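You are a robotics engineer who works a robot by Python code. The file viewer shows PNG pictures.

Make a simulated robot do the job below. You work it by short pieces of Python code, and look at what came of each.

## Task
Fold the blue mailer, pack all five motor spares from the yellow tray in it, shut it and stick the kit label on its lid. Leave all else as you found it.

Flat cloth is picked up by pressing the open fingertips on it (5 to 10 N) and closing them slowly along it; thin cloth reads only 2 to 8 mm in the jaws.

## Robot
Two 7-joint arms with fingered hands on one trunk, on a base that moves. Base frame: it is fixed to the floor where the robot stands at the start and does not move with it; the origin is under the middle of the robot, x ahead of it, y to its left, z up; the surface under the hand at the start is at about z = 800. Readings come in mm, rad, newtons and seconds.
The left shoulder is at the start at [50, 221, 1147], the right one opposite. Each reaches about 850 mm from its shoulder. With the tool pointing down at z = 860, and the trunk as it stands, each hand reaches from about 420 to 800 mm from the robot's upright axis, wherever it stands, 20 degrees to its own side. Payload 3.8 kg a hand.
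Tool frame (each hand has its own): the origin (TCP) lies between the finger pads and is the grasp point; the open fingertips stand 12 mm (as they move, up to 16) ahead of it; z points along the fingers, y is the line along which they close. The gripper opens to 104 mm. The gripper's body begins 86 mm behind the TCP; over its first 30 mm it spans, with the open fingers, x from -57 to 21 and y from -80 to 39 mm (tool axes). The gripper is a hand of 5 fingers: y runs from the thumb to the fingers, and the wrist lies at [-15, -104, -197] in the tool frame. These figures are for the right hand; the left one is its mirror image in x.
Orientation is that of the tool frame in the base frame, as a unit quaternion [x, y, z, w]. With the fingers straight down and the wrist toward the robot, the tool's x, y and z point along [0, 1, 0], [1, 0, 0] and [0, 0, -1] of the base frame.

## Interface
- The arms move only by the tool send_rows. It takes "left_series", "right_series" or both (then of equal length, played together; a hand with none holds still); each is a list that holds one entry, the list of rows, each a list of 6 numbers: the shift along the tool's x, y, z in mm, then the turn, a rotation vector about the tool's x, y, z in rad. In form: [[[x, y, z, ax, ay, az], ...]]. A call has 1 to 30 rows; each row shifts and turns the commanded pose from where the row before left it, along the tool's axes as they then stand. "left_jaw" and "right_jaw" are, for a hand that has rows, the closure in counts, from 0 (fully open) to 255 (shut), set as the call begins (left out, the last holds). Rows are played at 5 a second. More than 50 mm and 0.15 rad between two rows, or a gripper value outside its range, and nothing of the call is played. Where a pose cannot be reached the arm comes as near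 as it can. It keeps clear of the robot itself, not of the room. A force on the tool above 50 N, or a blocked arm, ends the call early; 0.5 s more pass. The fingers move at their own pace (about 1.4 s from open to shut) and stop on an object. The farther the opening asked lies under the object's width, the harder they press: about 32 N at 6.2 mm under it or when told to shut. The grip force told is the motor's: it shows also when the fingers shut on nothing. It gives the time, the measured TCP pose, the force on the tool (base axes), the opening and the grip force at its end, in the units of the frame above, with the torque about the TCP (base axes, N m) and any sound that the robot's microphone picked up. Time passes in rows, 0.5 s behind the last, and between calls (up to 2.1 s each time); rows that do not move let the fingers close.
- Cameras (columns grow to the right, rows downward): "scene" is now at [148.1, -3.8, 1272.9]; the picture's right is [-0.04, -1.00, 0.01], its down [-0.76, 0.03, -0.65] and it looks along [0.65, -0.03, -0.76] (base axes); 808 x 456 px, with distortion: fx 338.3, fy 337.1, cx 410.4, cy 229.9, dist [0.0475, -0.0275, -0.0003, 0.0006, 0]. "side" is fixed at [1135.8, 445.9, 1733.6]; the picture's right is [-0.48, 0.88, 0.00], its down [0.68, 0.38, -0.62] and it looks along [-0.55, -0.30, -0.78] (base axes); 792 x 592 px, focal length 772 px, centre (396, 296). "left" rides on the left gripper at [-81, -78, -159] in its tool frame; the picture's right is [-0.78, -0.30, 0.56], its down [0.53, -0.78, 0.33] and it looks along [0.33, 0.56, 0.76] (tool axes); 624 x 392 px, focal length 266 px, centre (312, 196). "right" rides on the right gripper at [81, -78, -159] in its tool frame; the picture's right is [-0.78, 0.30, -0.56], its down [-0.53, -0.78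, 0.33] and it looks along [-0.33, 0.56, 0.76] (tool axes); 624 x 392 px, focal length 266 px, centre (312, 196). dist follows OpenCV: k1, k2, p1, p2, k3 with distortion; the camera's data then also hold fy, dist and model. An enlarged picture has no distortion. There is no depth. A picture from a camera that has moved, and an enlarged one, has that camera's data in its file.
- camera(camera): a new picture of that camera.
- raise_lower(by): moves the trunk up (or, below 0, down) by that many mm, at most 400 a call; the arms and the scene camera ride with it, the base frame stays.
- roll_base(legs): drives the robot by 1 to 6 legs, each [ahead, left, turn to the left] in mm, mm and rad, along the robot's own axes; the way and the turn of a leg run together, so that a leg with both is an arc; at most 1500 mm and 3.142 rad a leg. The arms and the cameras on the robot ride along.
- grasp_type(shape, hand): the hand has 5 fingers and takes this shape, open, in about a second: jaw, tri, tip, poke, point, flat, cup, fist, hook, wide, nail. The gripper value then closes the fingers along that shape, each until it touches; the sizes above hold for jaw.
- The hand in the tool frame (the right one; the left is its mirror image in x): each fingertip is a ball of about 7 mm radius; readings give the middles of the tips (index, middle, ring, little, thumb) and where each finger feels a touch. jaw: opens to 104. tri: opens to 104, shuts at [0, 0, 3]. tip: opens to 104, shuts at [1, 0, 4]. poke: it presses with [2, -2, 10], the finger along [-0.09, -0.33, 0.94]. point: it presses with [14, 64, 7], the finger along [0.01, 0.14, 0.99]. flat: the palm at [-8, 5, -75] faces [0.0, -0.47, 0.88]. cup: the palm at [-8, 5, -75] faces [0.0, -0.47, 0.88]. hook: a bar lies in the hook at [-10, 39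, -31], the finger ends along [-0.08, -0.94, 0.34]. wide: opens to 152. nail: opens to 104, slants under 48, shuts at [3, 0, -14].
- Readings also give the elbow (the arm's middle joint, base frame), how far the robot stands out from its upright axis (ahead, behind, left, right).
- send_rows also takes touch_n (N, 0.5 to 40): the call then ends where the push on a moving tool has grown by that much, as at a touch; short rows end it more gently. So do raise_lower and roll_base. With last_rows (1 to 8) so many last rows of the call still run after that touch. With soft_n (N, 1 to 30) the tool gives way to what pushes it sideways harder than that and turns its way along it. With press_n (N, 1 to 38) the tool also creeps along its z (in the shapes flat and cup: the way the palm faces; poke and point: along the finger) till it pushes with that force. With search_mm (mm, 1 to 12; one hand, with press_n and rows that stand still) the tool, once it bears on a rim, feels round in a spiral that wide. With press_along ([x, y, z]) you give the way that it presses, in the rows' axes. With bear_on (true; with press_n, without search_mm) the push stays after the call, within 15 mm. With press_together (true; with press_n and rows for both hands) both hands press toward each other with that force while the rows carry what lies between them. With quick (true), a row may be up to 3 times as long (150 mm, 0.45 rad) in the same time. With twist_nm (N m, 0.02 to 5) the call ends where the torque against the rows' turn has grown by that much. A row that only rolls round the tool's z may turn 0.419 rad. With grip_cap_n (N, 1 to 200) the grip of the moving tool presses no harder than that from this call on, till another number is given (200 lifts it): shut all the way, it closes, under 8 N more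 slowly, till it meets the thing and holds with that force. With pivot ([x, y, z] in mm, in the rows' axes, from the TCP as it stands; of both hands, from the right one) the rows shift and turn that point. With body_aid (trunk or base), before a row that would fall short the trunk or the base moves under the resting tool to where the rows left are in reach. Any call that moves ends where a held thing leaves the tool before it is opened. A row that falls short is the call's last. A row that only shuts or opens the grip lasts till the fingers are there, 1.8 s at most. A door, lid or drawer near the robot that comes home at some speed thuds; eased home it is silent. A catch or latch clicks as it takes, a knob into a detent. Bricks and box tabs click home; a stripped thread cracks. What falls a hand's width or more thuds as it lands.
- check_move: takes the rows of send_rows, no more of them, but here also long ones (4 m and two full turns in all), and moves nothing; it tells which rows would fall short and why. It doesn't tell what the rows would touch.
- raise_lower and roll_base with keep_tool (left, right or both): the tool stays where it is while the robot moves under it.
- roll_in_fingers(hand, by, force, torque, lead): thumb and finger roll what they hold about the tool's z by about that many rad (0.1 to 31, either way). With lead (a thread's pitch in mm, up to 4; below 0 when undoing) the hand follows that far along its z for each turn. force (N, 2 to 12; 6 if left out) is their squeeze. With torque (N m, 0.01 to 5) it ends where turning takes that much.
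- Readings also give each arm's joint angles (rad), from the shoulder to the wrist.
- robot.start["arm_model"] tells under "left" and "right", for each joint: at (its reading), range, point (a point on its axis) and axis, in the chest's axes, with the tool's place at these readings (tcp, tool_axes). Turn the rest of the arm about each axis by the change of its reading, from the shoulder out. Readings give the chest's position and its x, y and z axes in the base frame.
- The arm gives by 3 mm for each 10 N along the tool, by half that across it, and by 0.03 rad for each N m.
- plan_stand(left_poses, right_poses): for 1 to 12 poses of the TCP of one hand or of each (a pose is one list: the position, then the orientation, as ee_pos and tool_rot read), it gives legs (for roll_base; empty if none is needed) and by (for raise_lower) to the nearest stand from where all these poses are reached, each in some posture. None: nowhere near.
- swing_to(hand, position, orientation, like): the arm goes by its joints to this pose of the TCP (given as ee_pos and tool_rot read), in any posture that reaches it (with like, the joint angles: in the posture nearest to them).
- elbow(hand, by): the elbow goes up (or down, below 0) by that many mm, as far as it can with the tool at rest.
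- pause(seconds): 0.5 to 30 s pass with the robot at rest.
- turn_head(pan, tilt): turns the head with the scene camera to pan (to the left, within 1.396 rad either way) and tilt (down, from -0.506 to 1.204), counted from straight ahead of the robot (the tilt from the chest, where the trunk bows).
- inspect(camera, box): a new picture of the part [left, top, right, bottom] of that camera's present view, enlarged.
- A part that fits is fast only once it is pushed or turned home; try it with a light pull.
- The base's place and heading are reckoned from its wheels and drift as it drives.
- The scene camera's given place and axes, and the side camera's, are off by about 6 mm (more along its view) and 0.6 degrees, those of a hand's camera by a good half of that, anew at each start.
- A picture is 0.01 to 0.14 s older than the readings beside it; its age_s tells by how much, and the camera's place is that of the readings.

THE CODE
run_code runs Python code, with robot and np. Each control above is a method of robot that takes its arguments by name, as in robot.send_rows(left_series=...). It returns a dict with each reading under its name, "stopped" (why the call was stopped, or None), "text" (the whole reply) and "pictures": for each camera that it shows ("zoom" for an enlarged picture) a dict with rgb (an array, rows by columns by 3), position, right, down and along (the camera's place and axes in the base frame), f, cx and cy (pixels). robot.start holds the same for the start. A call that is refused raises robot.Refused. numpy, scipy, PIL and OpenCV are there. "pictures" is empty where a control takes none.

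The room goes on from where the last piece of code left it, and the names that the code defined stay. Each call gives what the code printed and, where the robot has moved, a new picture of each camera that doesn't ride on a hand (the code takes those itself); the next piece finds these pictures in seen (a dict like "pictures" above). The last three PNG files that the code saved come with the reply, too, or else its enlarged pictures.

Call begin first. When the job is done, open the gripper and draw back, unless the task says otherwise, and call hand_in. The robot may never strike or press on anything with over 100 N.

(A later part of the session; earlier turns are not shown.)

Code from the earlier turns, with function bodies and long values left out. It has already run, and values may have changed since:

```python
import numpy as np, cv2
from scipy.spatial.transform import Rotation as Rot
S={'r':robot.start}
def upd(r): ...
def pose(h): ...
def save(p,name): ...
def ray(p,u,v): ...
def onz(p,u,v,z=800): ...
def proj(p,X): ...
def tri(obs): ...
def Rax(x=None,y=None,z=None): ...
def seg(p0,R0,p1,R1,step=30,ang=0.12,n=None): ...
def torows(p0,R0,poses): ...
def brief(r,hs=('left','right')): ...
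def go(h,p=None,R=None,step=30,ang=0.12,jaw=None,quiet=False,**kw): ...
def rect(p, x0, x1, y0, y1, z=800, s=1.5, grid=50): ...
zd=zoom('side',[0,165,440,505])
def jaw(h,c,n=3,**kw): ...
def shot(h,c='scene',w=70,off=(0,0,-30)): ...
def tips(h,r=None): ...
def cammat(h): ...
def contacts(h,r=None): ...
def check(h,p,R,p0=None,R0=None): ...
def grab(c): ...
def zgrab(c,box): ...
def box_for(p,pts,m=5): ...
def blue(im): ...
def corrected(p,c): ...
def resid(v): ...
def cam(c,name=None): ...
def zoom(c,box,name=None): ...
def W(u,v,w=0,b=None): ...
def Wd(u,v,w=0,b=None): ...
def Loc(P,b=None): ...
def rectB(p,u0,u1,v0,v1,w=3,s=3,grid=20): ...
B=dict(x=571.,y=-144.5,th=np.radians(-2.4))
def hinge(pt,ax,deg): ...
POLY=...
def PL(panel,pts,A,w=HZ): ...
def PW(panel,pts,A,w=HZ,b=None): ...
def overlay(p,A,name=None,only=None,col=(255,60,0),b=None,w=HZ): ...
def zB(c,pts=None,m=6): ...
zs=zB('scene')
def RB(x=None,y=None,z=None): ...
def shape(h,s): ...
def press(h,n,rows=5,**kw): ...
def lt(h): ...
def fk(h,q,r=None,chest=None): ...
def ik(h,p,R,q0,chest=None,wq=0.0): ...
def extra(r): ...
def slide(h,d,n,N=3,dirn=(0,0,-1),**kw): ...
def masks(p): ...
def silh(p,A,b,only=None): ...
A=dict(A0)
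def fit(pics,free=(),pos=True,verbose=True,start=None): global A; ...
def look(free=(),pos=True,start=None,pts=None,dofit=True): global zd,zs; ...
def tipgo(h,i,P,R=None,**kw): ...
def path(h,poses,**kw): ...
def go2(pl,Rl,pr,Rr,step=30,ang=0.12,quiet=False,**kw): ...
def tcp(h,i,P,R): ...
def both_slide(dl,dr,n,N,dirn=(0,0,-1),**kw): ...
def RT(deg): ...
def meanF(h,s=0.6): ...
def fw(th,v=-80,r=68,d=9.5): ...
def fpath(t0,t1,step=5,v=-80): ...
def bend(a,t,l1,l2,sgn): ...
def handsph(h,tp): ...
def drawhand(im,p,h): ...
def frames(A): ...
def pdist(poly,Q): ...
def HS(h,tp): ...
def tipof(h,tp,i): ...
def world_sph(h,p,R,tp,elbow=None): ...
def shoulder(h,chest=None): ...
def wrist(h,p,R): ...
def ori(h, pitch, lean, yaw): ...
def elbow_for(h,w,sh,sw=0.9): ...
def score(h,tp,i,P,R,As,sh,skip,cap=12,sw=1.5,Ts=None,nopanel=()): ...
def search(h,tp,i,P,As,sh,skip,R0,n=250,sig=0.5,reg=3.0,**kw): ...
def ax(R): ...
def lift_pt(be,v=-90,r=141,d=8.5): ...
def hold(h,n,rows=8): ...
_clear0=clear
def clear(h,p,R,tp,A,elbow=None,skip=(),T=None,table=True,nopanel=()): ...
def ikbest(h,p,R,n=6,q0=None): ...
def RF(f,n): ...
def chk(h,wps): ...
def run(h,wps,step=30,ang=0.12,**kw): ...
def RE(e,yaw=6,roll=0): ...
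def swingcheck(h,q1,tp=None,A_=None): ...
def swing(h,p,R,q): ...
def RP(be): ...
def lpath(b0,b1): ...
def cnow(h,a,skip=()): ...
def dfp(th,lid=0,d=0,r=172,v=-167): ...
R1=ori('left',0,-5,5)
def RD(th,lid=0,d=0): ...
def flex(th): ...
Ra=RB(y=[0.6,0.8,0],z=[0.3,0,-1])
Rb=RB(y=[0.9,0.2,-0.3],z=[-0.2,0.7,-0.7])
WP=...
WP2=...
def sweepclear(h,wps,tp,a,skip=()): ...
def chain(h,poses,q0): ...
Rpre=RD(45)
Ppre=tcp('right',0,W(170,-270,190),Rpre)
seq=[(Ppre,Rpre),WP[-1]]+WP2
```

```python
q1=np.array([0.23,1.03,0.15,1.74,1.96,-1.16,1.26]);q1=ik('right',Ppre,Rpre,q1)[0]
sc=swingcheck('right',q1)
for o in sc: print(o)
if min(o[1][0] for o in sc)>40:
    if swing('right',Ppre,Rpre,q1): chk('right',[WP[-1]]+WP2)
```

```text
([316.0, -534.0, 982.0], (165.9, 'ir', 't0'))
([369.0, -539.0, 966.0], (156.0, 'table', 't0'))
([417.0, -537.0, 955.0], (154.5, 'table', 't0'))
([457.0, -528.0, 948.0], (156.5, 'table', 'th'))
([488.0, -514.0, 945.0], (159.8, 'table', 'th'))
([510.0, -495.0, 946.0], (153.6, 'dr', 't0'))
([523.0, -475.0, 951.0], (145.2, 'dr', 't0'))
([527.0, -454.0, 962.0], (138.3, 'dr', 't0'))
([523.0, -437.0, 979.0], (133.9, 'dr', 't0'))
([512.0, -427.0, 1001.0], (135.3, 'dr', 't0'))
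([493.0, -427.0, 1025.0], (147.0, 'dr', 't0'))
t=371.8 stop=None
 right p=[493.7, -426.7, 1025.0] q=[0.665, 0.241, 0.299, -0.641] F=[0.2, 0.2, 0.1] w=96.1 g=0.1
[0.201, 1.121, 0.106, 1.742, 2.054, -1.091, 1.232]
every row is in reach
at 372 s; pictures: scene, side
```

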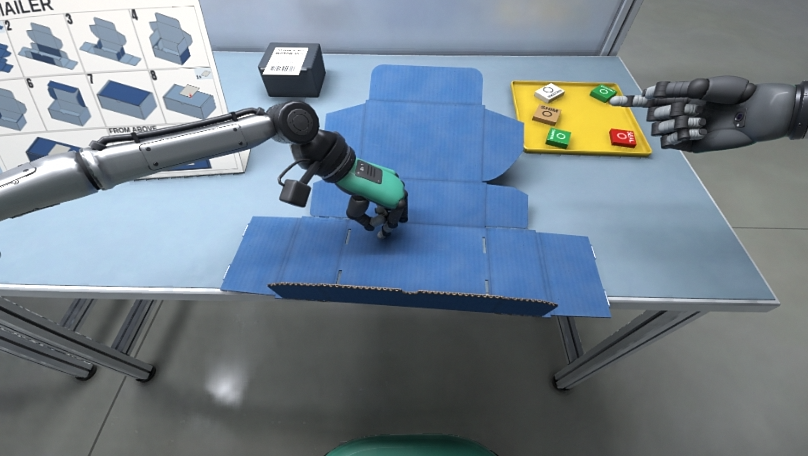

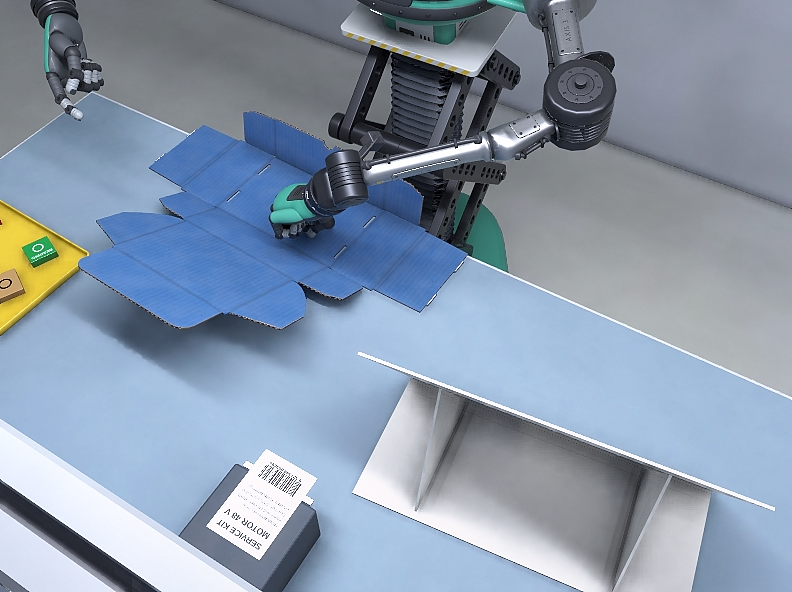

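```python
run('right',[(tcp('right',0,dfp(23,v=-215),RD(30)),RD(30)),(tcp('right',0,dfp(23),RD(30)),RD(30))],step=20)
run('right',[(tcp('right',0,dfp(27),RD(30)),RD(30))],step=4)
p,R=pose('left');go('left',p+Wd(-10,0,35),quiet=True)
RH=ori('left',0,30,0)
go('left',W(5,45,75),ori('left',0,12,0),quiet=True); shape('left','jaw')
print(score('left','jaw',0,W(-15,-14,10),RH,[dict(f=83,b=27)],shoulder('left'),['t0','t4']))
tipgo('left',0,W(-8,-14,30),RH,quiet=True)
tipgo('left',0,W(-15,-14,16),RH,quiet=True)
tipgo('left',0,W(-15,-14,3),RH,step=3,touch_n=3,quiet=True)
hold('left',18)
look(['f','b','lid'])
```

```text
t=375.3 stop=None
 right p=[579.7, -331.2, 907.4] q=[0.689, 0.155, 0.213, -0.675] F=[-0.5, -0.6, -0.1] w=96.1 g=0.0
right tips [[237.5, -166.6, 59.9], [183.8, -223.5, 107.8], [168.5, -228.7, 103.2], [157.5, -233.6, 97.2], [225.6, -193.5, 89.5]] touch None
t=376.4 stop=None
 right p=[577.1, -330.1, 918.6] q=[0.691, 0.152, 0.209, -0.675] F=[-0.4, -0.1, -0.7] w=96.1 g=0.0
right tips [[234.3, -165.9, 70.6], [181.1, -222.6, 119.3], [165.8, -227.9, 114.9], [154.8, -232.8, 109.0], [222.8, -192.7, 100.5]] touch None
(7.1, (7.1, 'base', 't1'), 331, 29)
t=385.3 stop=None
 left p=[393.2, -102.5, 812.6] q=[0.964, -0.039, 0.262, 0.022] F=[0.0, 5.4, 18.8] w=96.8 g=0.0
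left tips [[-13.4, -13.9, 9.5], [0.8, -13.9, 16.5], [13.5, -14.6, 28.2], [16.4, -10.8, 52.1], [-9.7, 105.5, 9.5]] touch [[-15.0, -20.5, 3.4], None, None, None, [-10.0, 107.2, 3.9]]
B=(401.0,-148.2,-5.34 deg) {'f': 81.0, 'b': 28.0, 'lid': 0.0} cost 10976
at 388 s; pictures: scene, side, a.png, b.png
```

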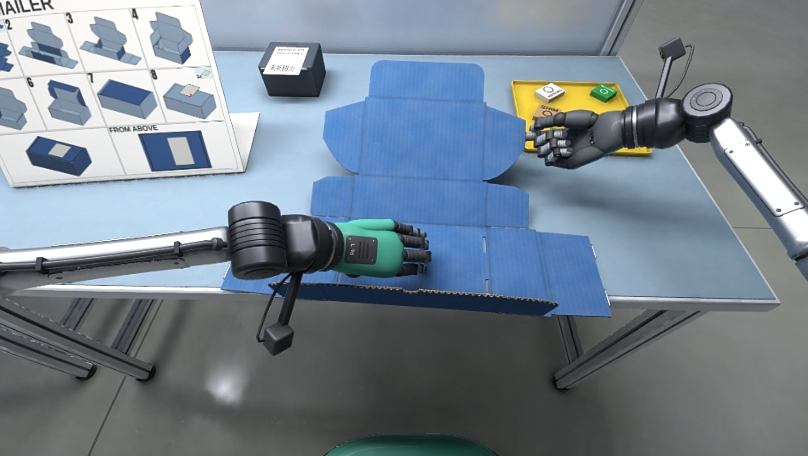

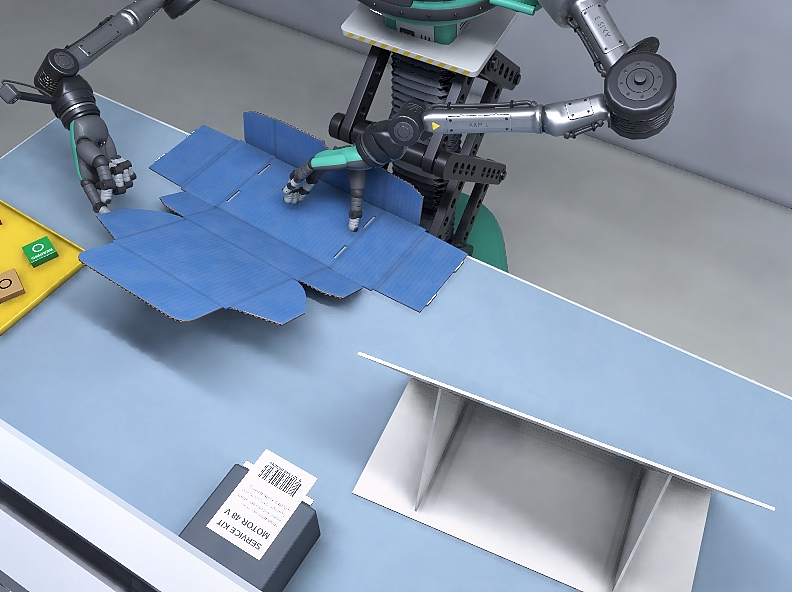

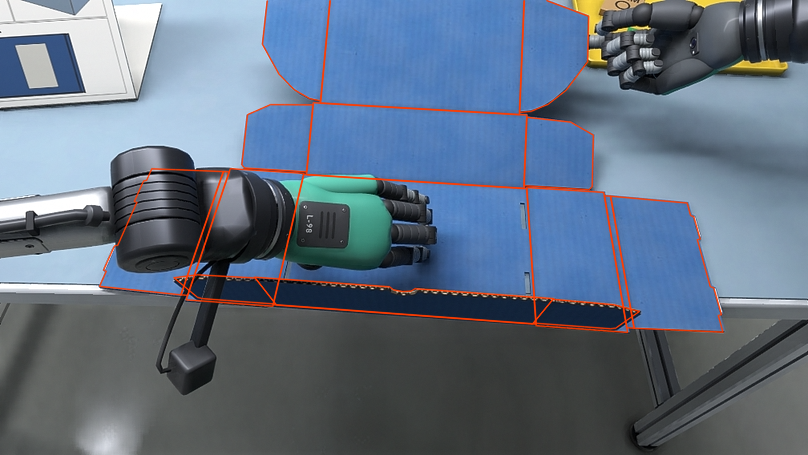

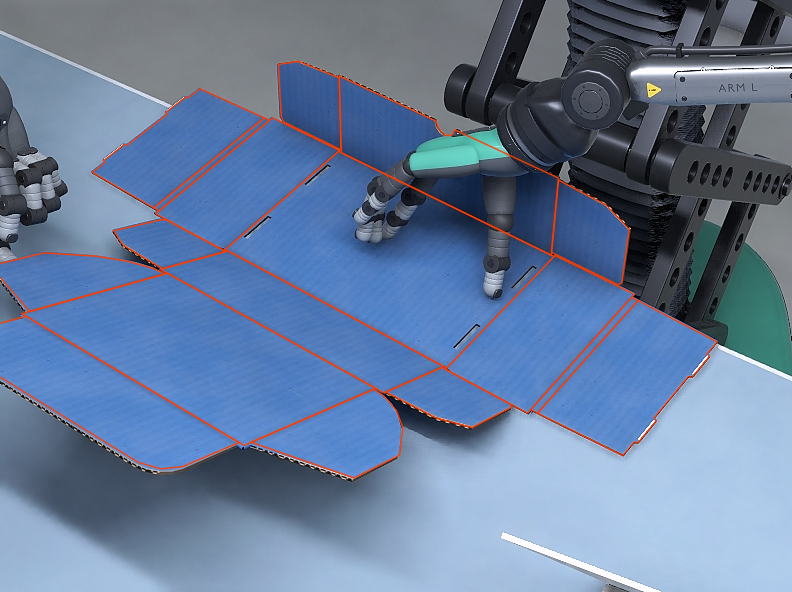

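```python
def dpath(t0,t1,step=3):
    return [(tcp('right',0,dfp(th,*flex(th),v=-165),RD(th,*flex(th))),RD(th,*flex(th))) for th in np.linspace(t0,t1,max(2,int(abs(t1-t0)/step)+1))[1:]]
path('right',dpath(27,70,2));print(meanF('right'))
A.update(b=70,lid=13,dr=13)
def look(free=(),pos=True,start=None,pts=None,dofit=True):
    global zs,zd
    if pts is None:
        T=frames({**A,**(start or {})});pts=np.vstack([PW(k,POLY[k],{**A,**(start or {})}) for k in POLY])
    zs=zB('scene',pts,12);zd=zB('side',pts,12)
    if dofit: fit([zs,zd],free,pos,start=start)
    overlay(zs,A,'a.png');overlay(zd,A,'b.png')
look(['b','lid','dr'])
```

```text
t=394.3 stop=None
 right p=[436.1, -303.5, 964.1] q=[0.606, 0.384, 0.539, -0.441] F=[1.2, -0.7, -0.4] w=0.2 g=0.0
  > left_still pressing with: 18
right tips [[112.3, -165.5, 170.1], [29.4, -205.2, 156.9], [22.6, -209.5, 142.1], [19.7, -214.2, 129.9], [75.1, -184.6, 178.4]] touch [[100.5, -177.2, 171.6], None, None, None, None]
[ 1.13 -0.82 -0.27]
B=(401.0,-148.2,-5.34 deg) {'f': 81.0, 'b': 70.0, 'lid': 7.0, 'dr': 21.2} cost 10434
at 398 s; pictures: scene, side, a.png, b.png
```

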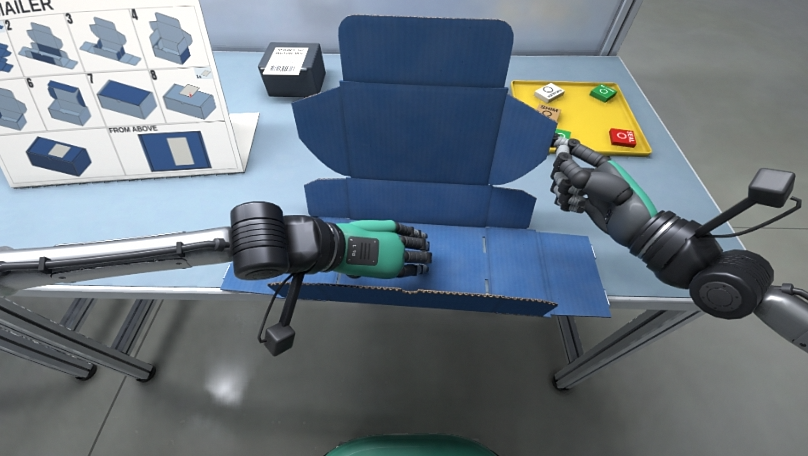

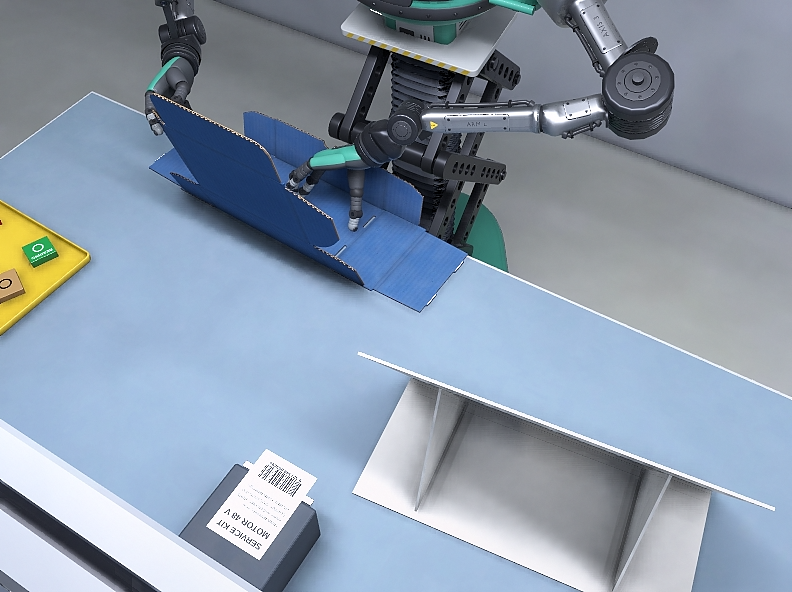

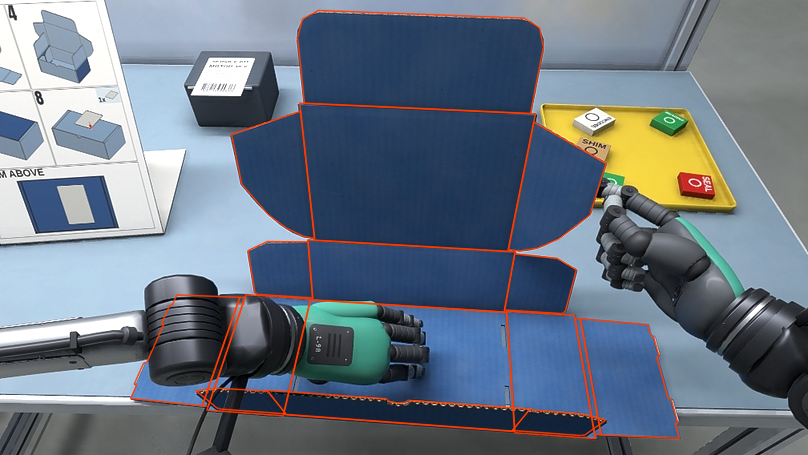

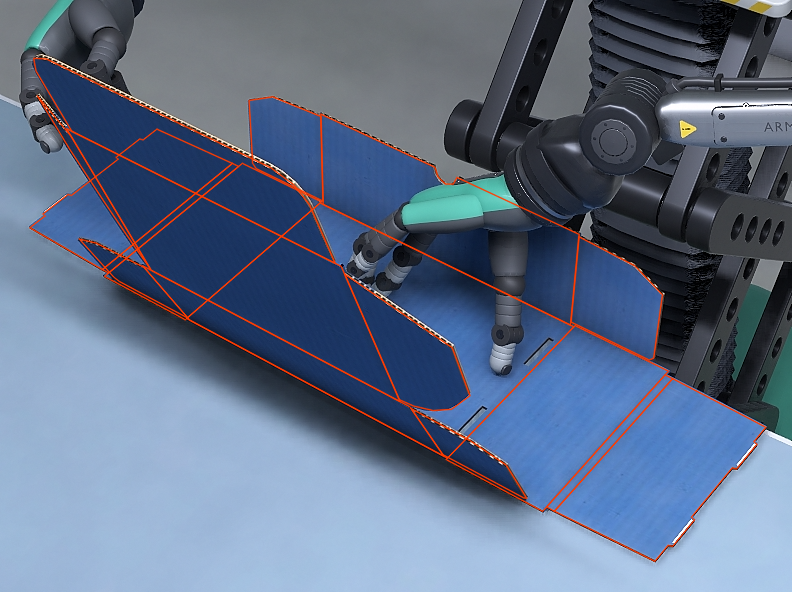

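```python
def cn(h,a,skip=(),only=None):
    p,R=pose(h);return _clear0(h,p,R,S['r'][h+'_fingertips'],a,np.array(S['r'][h+'_elbow']),skip,table=False,nopanel=[k for k in POLY if only and k not in only])
for b in(100,105,110,114,118,122): print(b,cn('left',dict(f=81,b=b,lid=7),only=['b','lid','dl','tuck','ebl']),cn('left',dict(f=81,b=b,lid=3),only=['b','lid','dl','tuck','ebl']))
def flex(th): return 7,19
def RD2(th): return RD(min(th,92),7,22)
for th in(80,95,105,112,118):
    print(th,score('right','point',0,dfp(th,7,19,v=-160),RD2(th),[dict(f=81,b=th,lid=7,dr=19)],shoulder('right'),['t0','f0']))
chk('right',[(tcp('right',0,dfp(th,7,19,v=-161),RD2(th)),RD2(th)) for th in(80,95,105,118)])
```

```text
100 (42.2, 'b', 't3') (42.2, 'b', 't3')
105 (36.8, 'b', 't3') (36.8, 'b', 't3')
110 (31.1, 'b', 't3') (31.1, 'b', 't3')
114 (21.2, 'dl', 'wrist') (25.8, 'lid', 'f3')
118 (6.0, 'dl', 'wrist') (15.6, 'dl', 'wrist')
122 (-8.8, 'dl', 'wrist') (0.4, 'dl', 'wrist')
80 (np.float64(6.156591571501947), (10.3, 'dr', 't4'), 286, 40)
95 (np.float64(9.949637212649856), (10.0, 'dr', 't4'), 300, 56)
105 (np.float64(5.9358306410665485), (8.5, 'dr', 't4'), 291, 60)
112 (np.float64(3.9070295643201405), (6.8, 'dr', 't4'), 290, 63)
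118 (np.float64(-2.912991620751524), (-0.7, 'efr', 'f3'), 293, 65)
every row is in reach
at 400 s; pictures: scene, side
```

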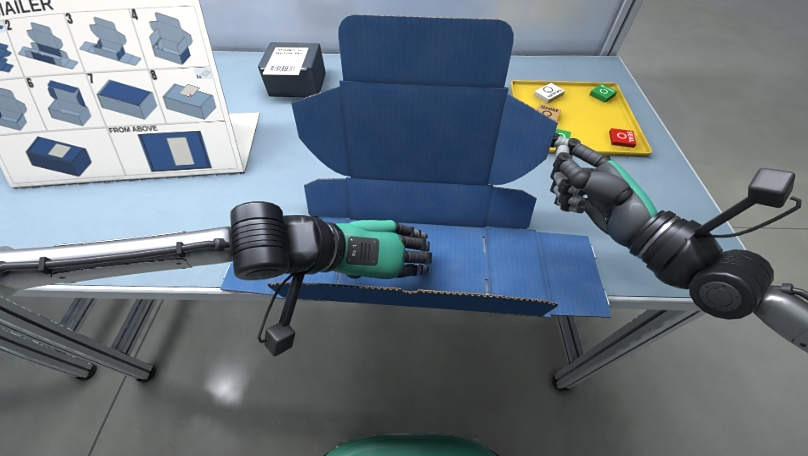

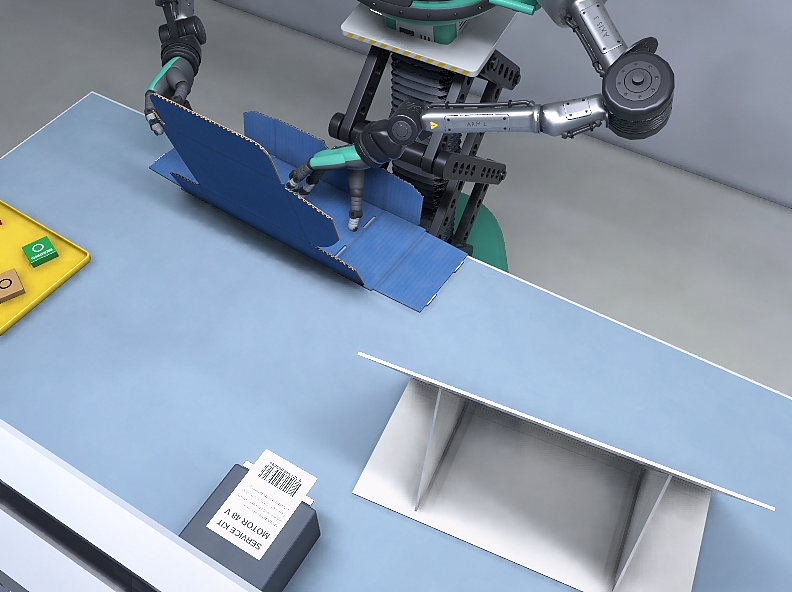

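```python
def RD2(th): return RD(min(th,80),7,22)
for th in(105,112,120): print(th,score('right','point',0,dfp(th,7,19,v=-161),RD2(th),[dict(f=81,b=th,lid=7,dr=19)],shoulder('right'),['t0','f0']))
def dpath(t0,t1,step=3):
    return [(tcp('right',0,dfp(th,7,19,v=-162),RD2(th)),RD2(th)) for th in np.linspace(t0,t1,max(2,int(abs(t1-t0)/step)+1))[1:]]
path('right',dpath(71,112,2));print(meanF('right'))
A.update(b=112)
look(['b','lid','dr'])
```

```text
105 (np.float64(-10.389234467086734), (5.4, 'dr', 't4'), 247, 50)
112 (np.float64(-13.561608374529404), (2.9, 'dr', 't4'), 245, 53)
120 (np.float64(-16.054761120846972), (-0.4, 'dr', 't4'), 248, 57)
Traceback (most recent call last):
  File "code65", line 6, in <module>
    path('right',dpath(71,112,2));print(meanF('right'))
    ~~~~^^^^^^^^^^^^^^^^^^^^^^^^^
  File "code28", line 5, in path
    r=upd(robot.send_rows(**{h+'_series':[rows[i:i+30]]},**kw))
          ~~~~~~~~~~~~~~~^^^^^^^^^^^^^^^^^^^^^^^^^^^^^^^^^^^^^
Refused: row 1 steps farther than a row can; nothing moved
at 402 s; pictures: scene, side
```

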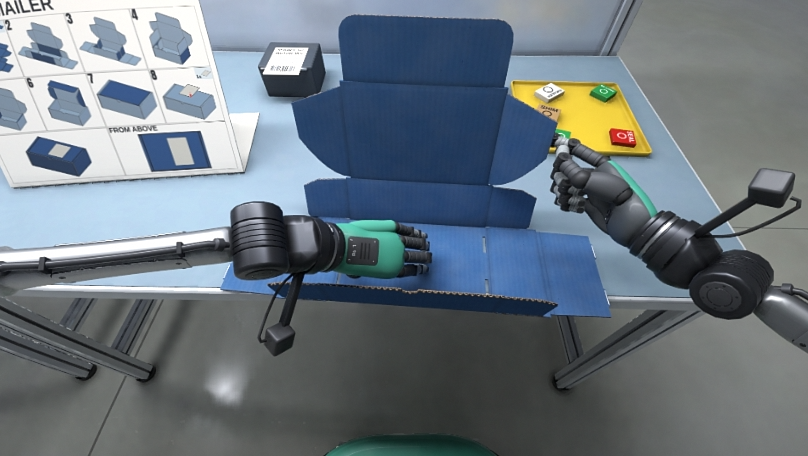

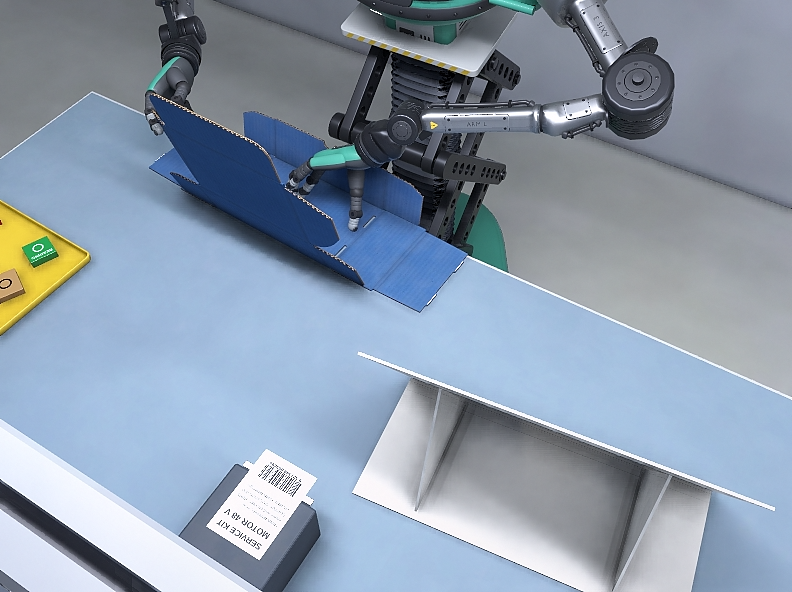

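```python
def dense(p,R,poses,step=40,ang=0.1):
    out=[]
    for P,Q in poses: out+=seg(p,R,np.array(P,float),Q,step,ang);p,R=np.array(P,float),Q
    return out
def path(h,poses,show=True,**kw):
    p0,R0=pose(h); rows=torows(p0,R0,dense(p0,R0,poses,40,0.125))
    for i in range(0,len(rows),30):
        r=upd(robot.send_rows(**{h+'_series':[rows[i:i+30]]},**kw))
        if r['stopped'] or 'out of reach' in r['text']: break
    if show: brief(r,[h]); lt(h)
    extra(r); return r
def RD2(th): return RD(min(th,87),7,22)
path('right',dpath(71,112,2));print(meanF('right'))
A.update(b=112)
look(['b','lid','dr'])
```

```text
t=409.4 stop=None
 right p=[327.3, -281.4, 932.4] q=[0.581, 0.384, 0.624, -0.354] F=[-0.3, -1.9, 1.4] w=0.0 g=0.1
right tips [[-4.4, -162.6, 150.4], [-87.0, -189.9, 120.6], [-91.2, -193.3, 104.7], [-92.4, -197.7, 92.1], [-43.8, -175.9, 150.9]] touch [[-17.0, -170.9, 147.3], None, None, None, None]
  > left_still pressing with: 18
[ 0.35 -1.85  0.95]
B=(400.5,-148.8,-4.91 deg) {'f': 81.0, 'b': 104.0, 'lid': 10.0, 'dr': 34.8} cost 7709
at 412 s; pictures: scene, side, a.png, b.png
```

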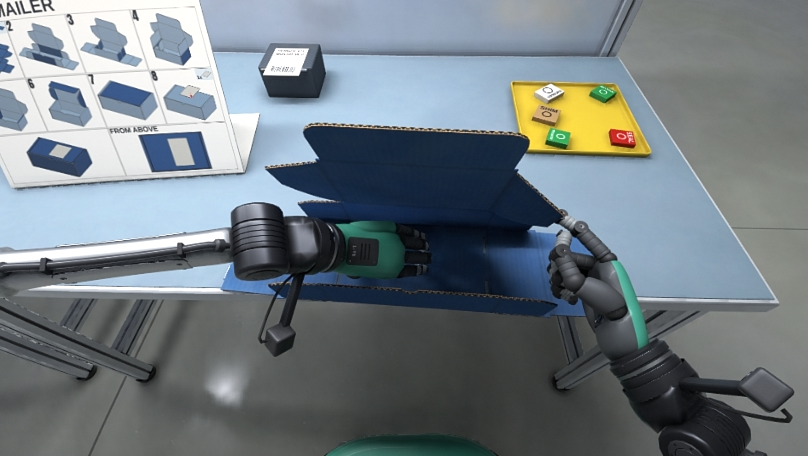

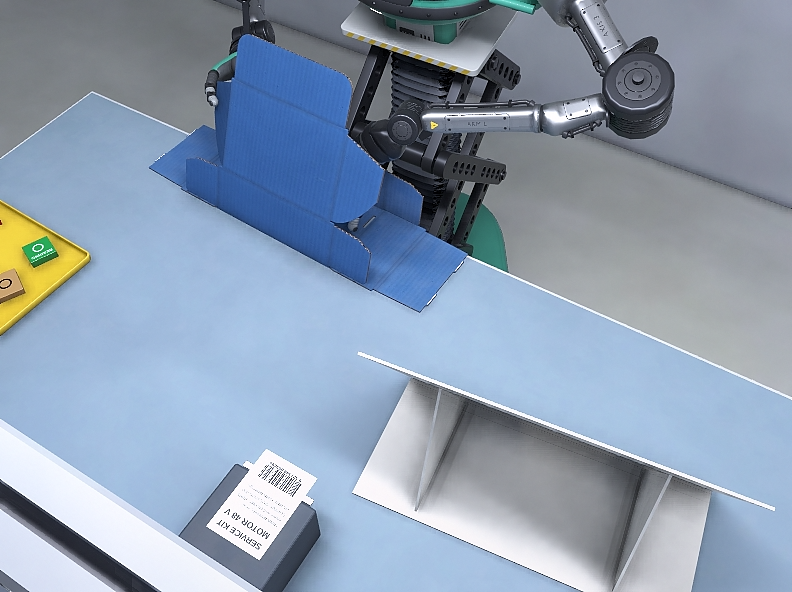

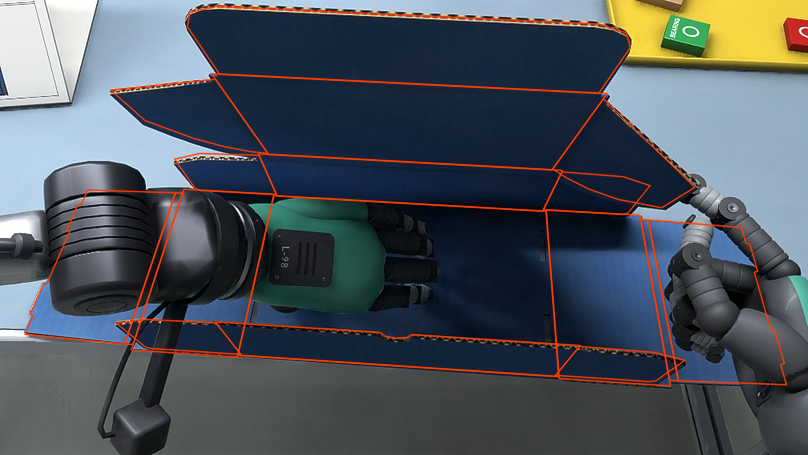

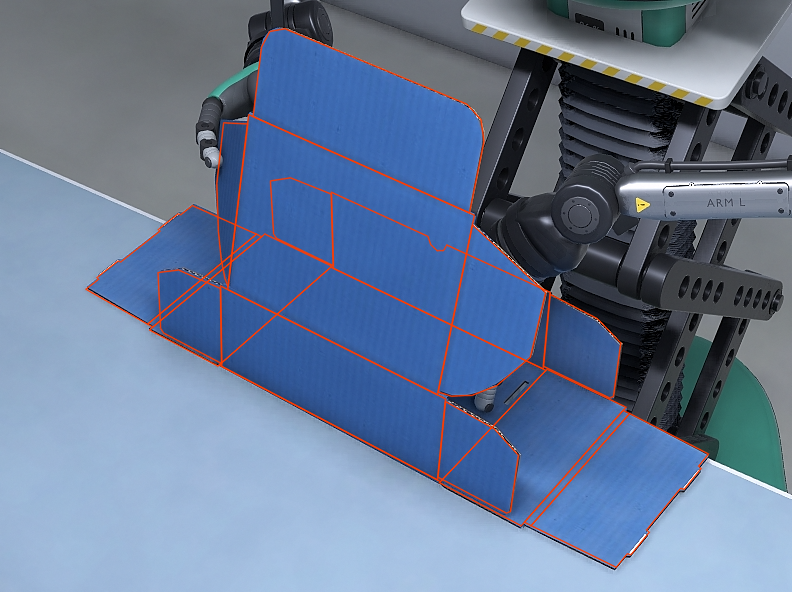

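```python
path('right',dpath(112,62,3))
p,R=pose('right');go('right',p+Wd(0,-70,10),quiet=True)
A.update(b=76,lid=0,dr=8)
look(['b','lid','dr'])
shR=shoulder('right')
R=RB(y=[0.42,0.69,-0.59],z=[-0.81,0.58,0.1]);RS_={}
for th in(75,90,105,120):
    a=dict(A,b=th,lid=3);P=PW('lid',[(76.5+104,-92)],a,w=-8)[0]
    R,b=search('right','poke',0,P,[a],shR,['t0'],R,n=120,sig=0.25);print(th,b,ax(R));RS_[th]=R
```

```text
t=418.1 stop=None
 right p=[469.3, -291.9, 967.7] q=[0.697, 0.289, 0.487, -0.44] F=[-0.4, -0.1, 0.0] w=96.2 g=0.1
right tips [[139.6, -160.0, 160.0], [52.3, -187.2, 168.6], [41.6, -190.7, 156.1], [35.1, -195.2, 145.2], [103.8, -173.1, 178.8]] touch None
  > left_still pressing with: 18
B=(399.2,-148.0,-5.19 deg) {'f': 81.0, 'b': 65.0, 'lid': 8.0, 'dr': 20.2} cost 11018
75 (11.473688018711188, (12.0, 'dr', 'th'), 585, 78) x[0.52, 0.37, 0.77] y[0.49, 0.6, -0.63] z[-0.7, 0.71, 0.13]
90 (11.674015316711682, (12.0, 'ebr', 'f3'), 571, 78) x[0.44, 0.4, 0.81] y[0.48, 0.66, -0.59] z[-0.76, 0.64, 0.1]
105 (11.436188850812227, (12.0, 'lid', 'f0'), 559, 78) x[0.27, 0.39, 0.88] y[0.48, 0.73, -0.48] z[-0.83, 0.55, 0.01]
120 (11.213209913272031, (12.0, 'lid', 'f0'), 521, 67) x[0.04, 0.36, 0.93] y[0.58, 0.75, -0.31] z[-0.81, 0.55, -0.19]
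at 421 s; pictures: scene, side, a.png, b.png
```

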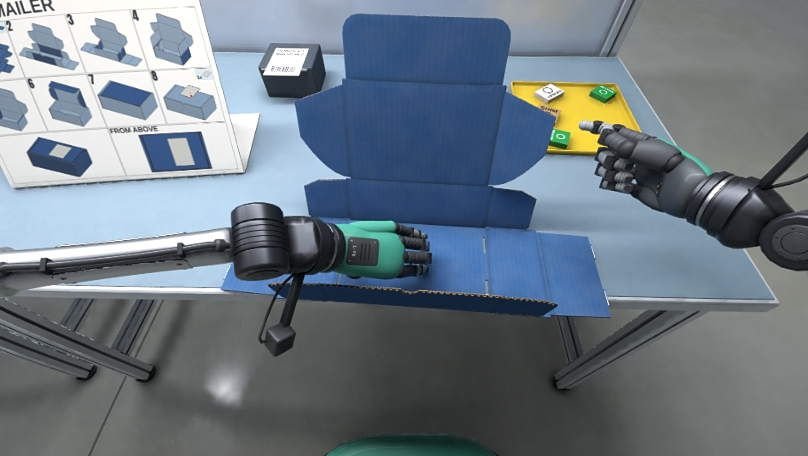

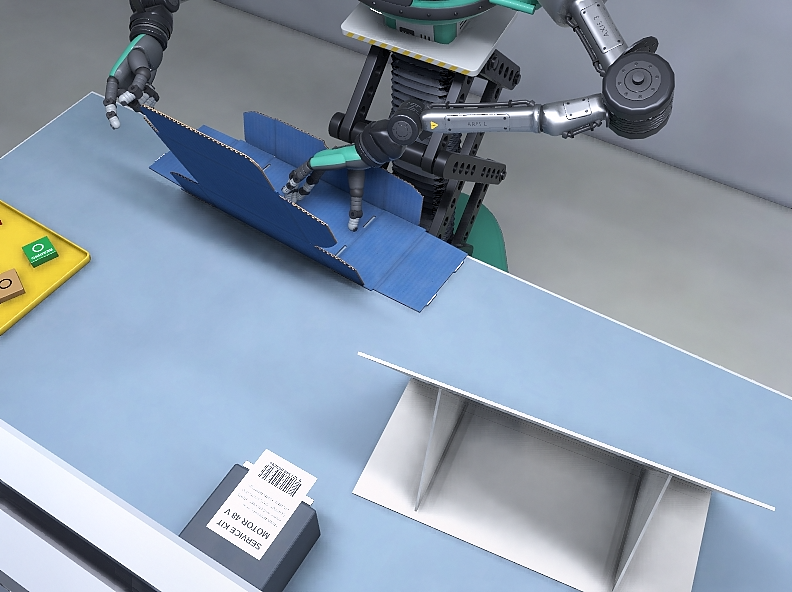

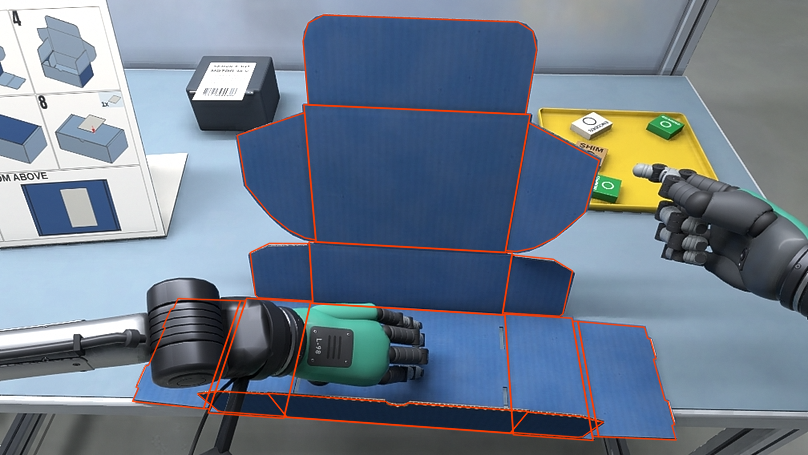

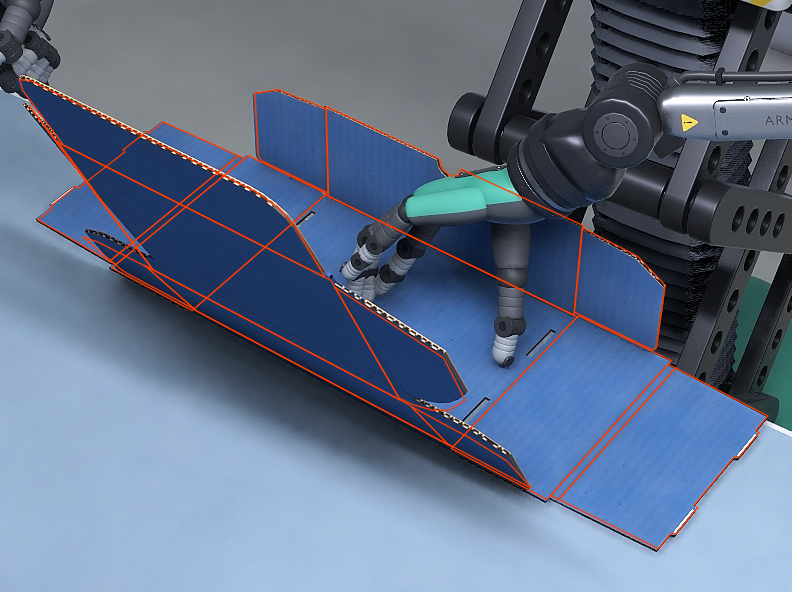

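```python
PAIRS=[('b','lid',-1.35),('lid','tuck',-2.5),('sl','tl',-1.5),('sr','tr',-1.5),('tl','il',-1),('tr','ir',-1),('sl','il',-1.5),('sr','ir',-1.5),('beta','b',1)]
def fit(pics,free=(),pos=True,verbose=True,start=None):
    pics=[dict(p,rgb=cv2.resize(p['rgb'],None,fx=0.75,fy=0.75,interpolation=cv2.INTER_AREA),f=p['f']*0.75,cx=(p['cx']+0.5)*0.75-0.5,cy=(p['cy']+0.5)*0.75-0.5) for p in pics]
    MS=[masks(p) for p in pics]; A1={**A,**(start or {})};free=list(free);k0=3*pos
    def un(v):
        b=dict(B);a=dict(A1)
        if pos: b=dict(x=B['x']+v[0],y=B['y']+v[1],th=B['th']+v[2]/200)
        for n,x in zip(free,v[k0:]): a[n]=A1[n]+x
        return a,b
    def cost(v):
        a,b=un(v);return sum(float((np.abs(silh(p,a,b)-m)*val).sum()) for p,(m,val) in zip(pics,MS))
    n=k0+len(free);v=np.zeros(n);c=cost(v);D=list(np.eye(n))
    for a_,b_,k in PAIRS:
        if a_ in free and b_ in free:
            d=np.zeros(n);d[k0+free.index(a_)]=1;d[k0+free.index(b_)]=k;D.append(d)
    for st in (4,2,1,0.4):
        for it in range(10):
            imp=False;v0=v.copy()
            for d in D:
                for s in(1,-1):
                    mv=False
                    while True:
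                        w=v+s*st*d;cw=cost(w)
                        if cw<c-1e-6: v,c,imp,mv=w,cw,True,True
                        else: break
                    if mv: break
            if not imp: break
            w=2*v-v0;cw=cost(w)
            if cw<c: v,c=w,cw
    a,b=un(v);A.update(a);B.update(b)
    if verbose: print('B=(%.1f,%.1f,%.2f deg)'%(B['x'],B['y'],np.degrees(B['th'])),{k:round(float(A[k]),1) for k in A if k in free or A[k]},'cost',round(c))
fit([zs,zd],['b','lid','dr'],start=dict(b=70,lid=0))
from scipy.spatial.transform import Slerp
SL=Slerp([60,75,90,105,120,130],Rot.concatenate([RS_[75],RS_[75],RS_[90],RS_[105],RS_[120],RS_[120]]))
def pk(th,lid=3,w=-8,v=-92): return PW('lid',[(76.5+104,v)],dict(b=th,lid=lid),w=w)[0]
shape('right','poke')
WP=[(tcp('right',0,W(200,-240,130),SL(70)),SL(70)),(tcp('right',0,pk(66,0,-30),SL(70)),SL(70)),(tcp('right',0,pk(68,0,-12),SL(70)),SL(70))]
print(sweepclear('right',WP,'poke',A))
chk('right',WP+[(tcp('right',0,pk(th),SL(th)),SL(th)) for th in(90,120)])
```

```text
B=(399.2,-148.0,-5.31 deg) {'f': 81.0, 'b': 65.6, 'lid': 6.9, 'dr': 22.2} cost 6476
(2.6, 'lid', 't0', [128.0, -98.0, 93.0])
right hand would fall short: row 4, 5, 6, 7 (row 4: the arm is stretched; short by 24.0 mm and 0.209 rad; another posture of the arm reaches the last pose; with body_aid the robot looks for a place from which the rows are in reach)
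at 426 s; pictures: scene, side
```

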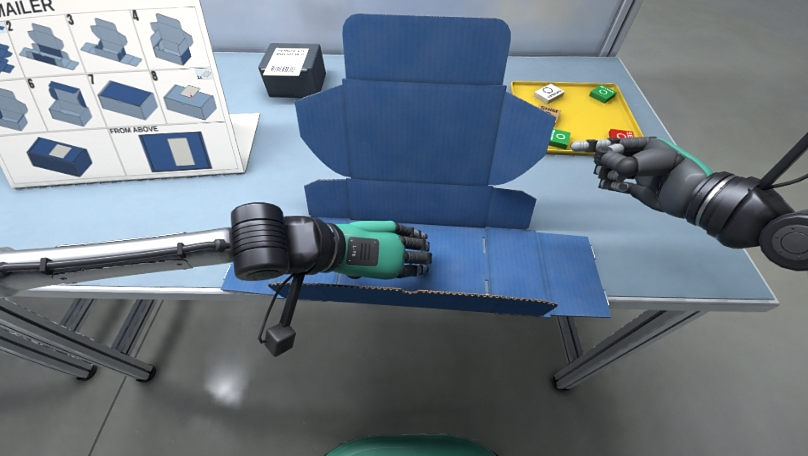

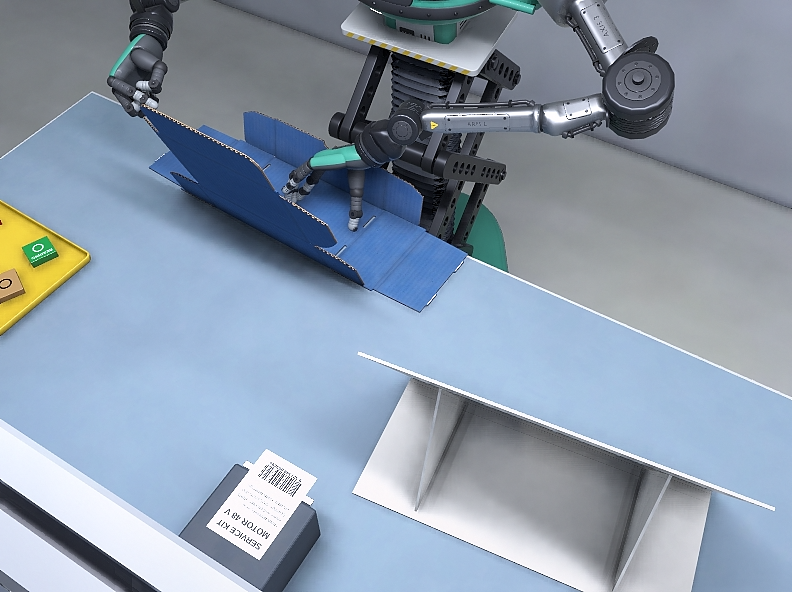

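```python
r=upd(robot.roll_base(legs=[[60,0,0]],keep_tool='both')); brief(r); extra(r); print(r['robot x, y, heading']);BODY=r['robot x, y, heading'][:2]
hold('left',18,4)
WP=[(tcp('right',0,W(175,-230,130),SL(70)),SL(70)),(tcp('right',0,pk(66,0,-26),SL(70)),SL(70)),(tcp('right',0,pk(68,0,-14),SL(70)),SL(70))]
print(sweepclear('right',WP,'poke',A))
ok=chk('right',WP+[(tcp('right',0,pk(th),SL(th)),SL(th)) for th in(90,120)])
look(['b','lid','dr','dl'],start=dict(b=70,lid=0))
```

```text
t=430.0 stop=None
 left p=[393.2, -104.3, 811.9] q=[0.964, -0.043, 0.263, 0.016] F=[0.3, 2.0, 17.3] w=94.8 g=0.0
 right p=[464.0, -360.5, 979.2] q=[0.695, 0.29, 0.488, -0.441] F=[0.1, 0.1, -0.1] w=0.2 g=0.1
  > left_still pressing with: 18
[46.1, -136.8, 0.005]
t=431.3 stop=None
 left p=[393.1, -104.4, 811.9] q=[0.964, -0.043, 0.263, 0.016] F=[-0.1, 1.3, 18.6] w=94.8 g=0.0
left tips [[-14.8, -18.6, 7.6], [1.2, -16.1, 15.0], [13.8, -16.9, 26.7], [16.8, -13.5, 50.6], [-8.5, 100.8, 11.5]] touch [[-15.1, -21.0, 2.6], None, None, None, [-8.9, 107.0, 3.4]]
(6.6, 'lid', 't0', [131.0, -94.0, 88.0])
every row is in reach
B=(399.6,-148.0,-5.14 deg) {'f': 81.0, 'b': 69.6, 'lid': 0.9, 'dl': -1.0, 'dr': 17.9} cost 5485
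at 434 s; pictures: scene, side, a.png, b.png
```

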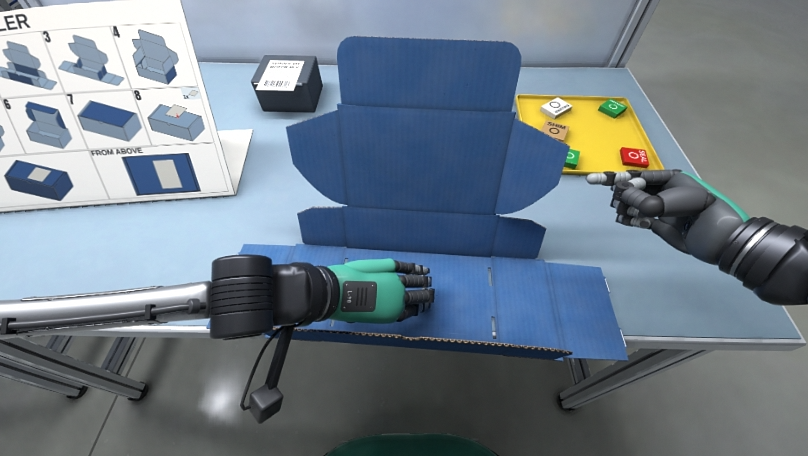

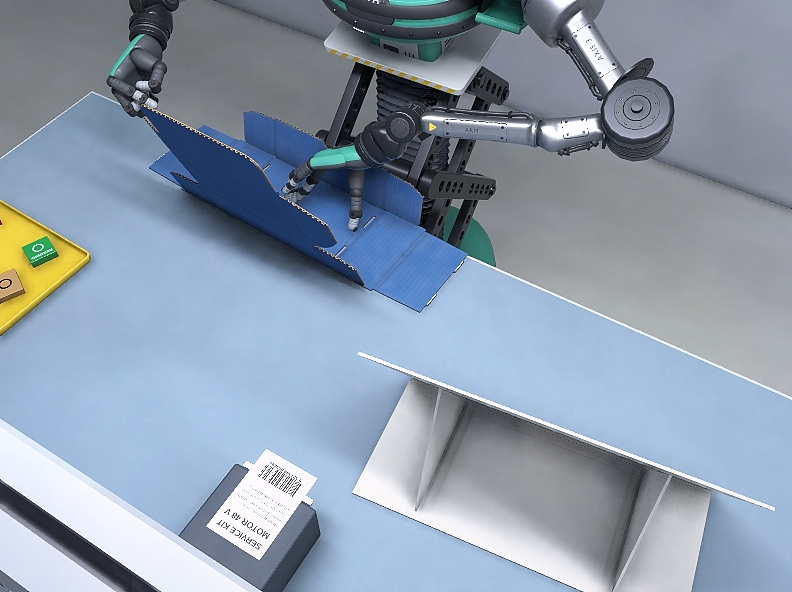

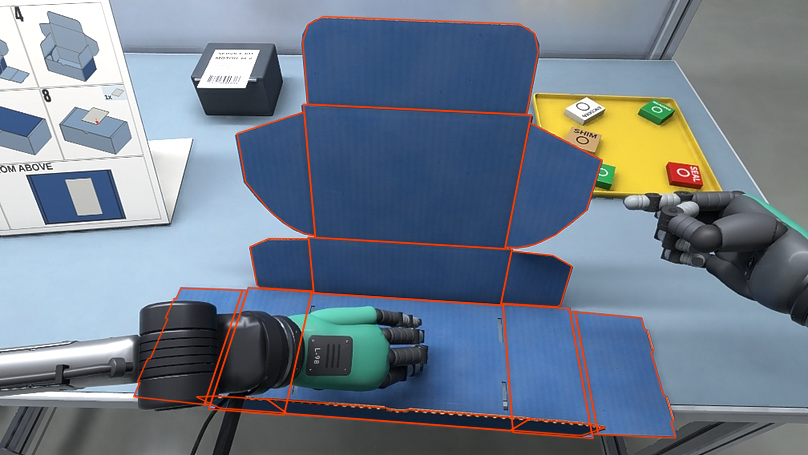

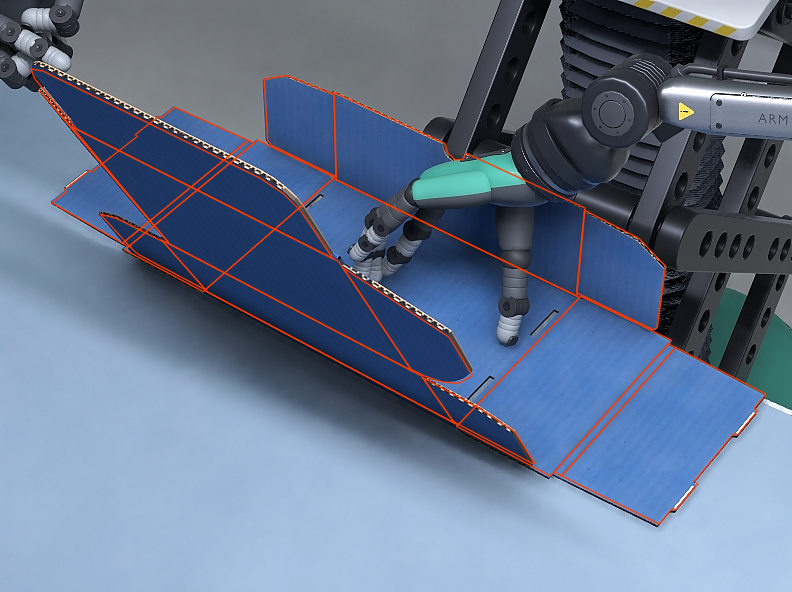

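```python
run('right',WP,step=20)
def ppath(t0,t1,step=2.5,**k):
    return [(tcp('right',0,pk(th,**k),SL(th)),SL(th)) for th in np.linspace(t0,t1,max(2,int(abs(t1-t0)/step)+1))[1:]]
path('right',ppath(68,121));print(meanF('right',1),S['r']['left_wrist_force'])
A.update(b=121,lid=3)
look(['b','lid','dr','dl'])
```

```text
t=440.4 stop=None
 right p=[520.2, -253.6, 887.7] q=[-0.468, -0.464, -0.071, 0.749] F=[0.1, 0.6, 0.5] w=0.2 g=0.0
right tips [[128.6, -92.8, 91.5], [154.8, -133.9, 77.4], [151.0, -147.2, 65.8], [148.9, -157.6, 57.4], [160.3, -122.9, 89.3]] touch None
  > left_still pressing with: 18
t=445.3 stop=None
 right p=[423.8, -244.4, 892.3] q=[0.374, 0.676, 0.117, -0.624] F=[1.3, -0.5, 1.1] w=0.2 g=0.0
right tips [[31.3, -90.4, 93.0], [67.6, -126.8, 94.1], [72.4, -139.0, 81.7], [76.7, -148.5, 73.1], [64.5, -116.6, 107.5]] touch [[26.8, -87.4, 87.4], None, None, None, None]
  > left_still pressing with: 18
[ 1.37 -0.35  0.48] [0.4, 0.0, 17.8]
B=(400.6,-149.0,-4.85 deg) {'f': 81.0, 'b': 124.6, 'lid': -2.9, 'dl': 5.0, 'dr': 15.9} cost 2876
at 449 s; pictures: scene, side, a.png, b.png
```

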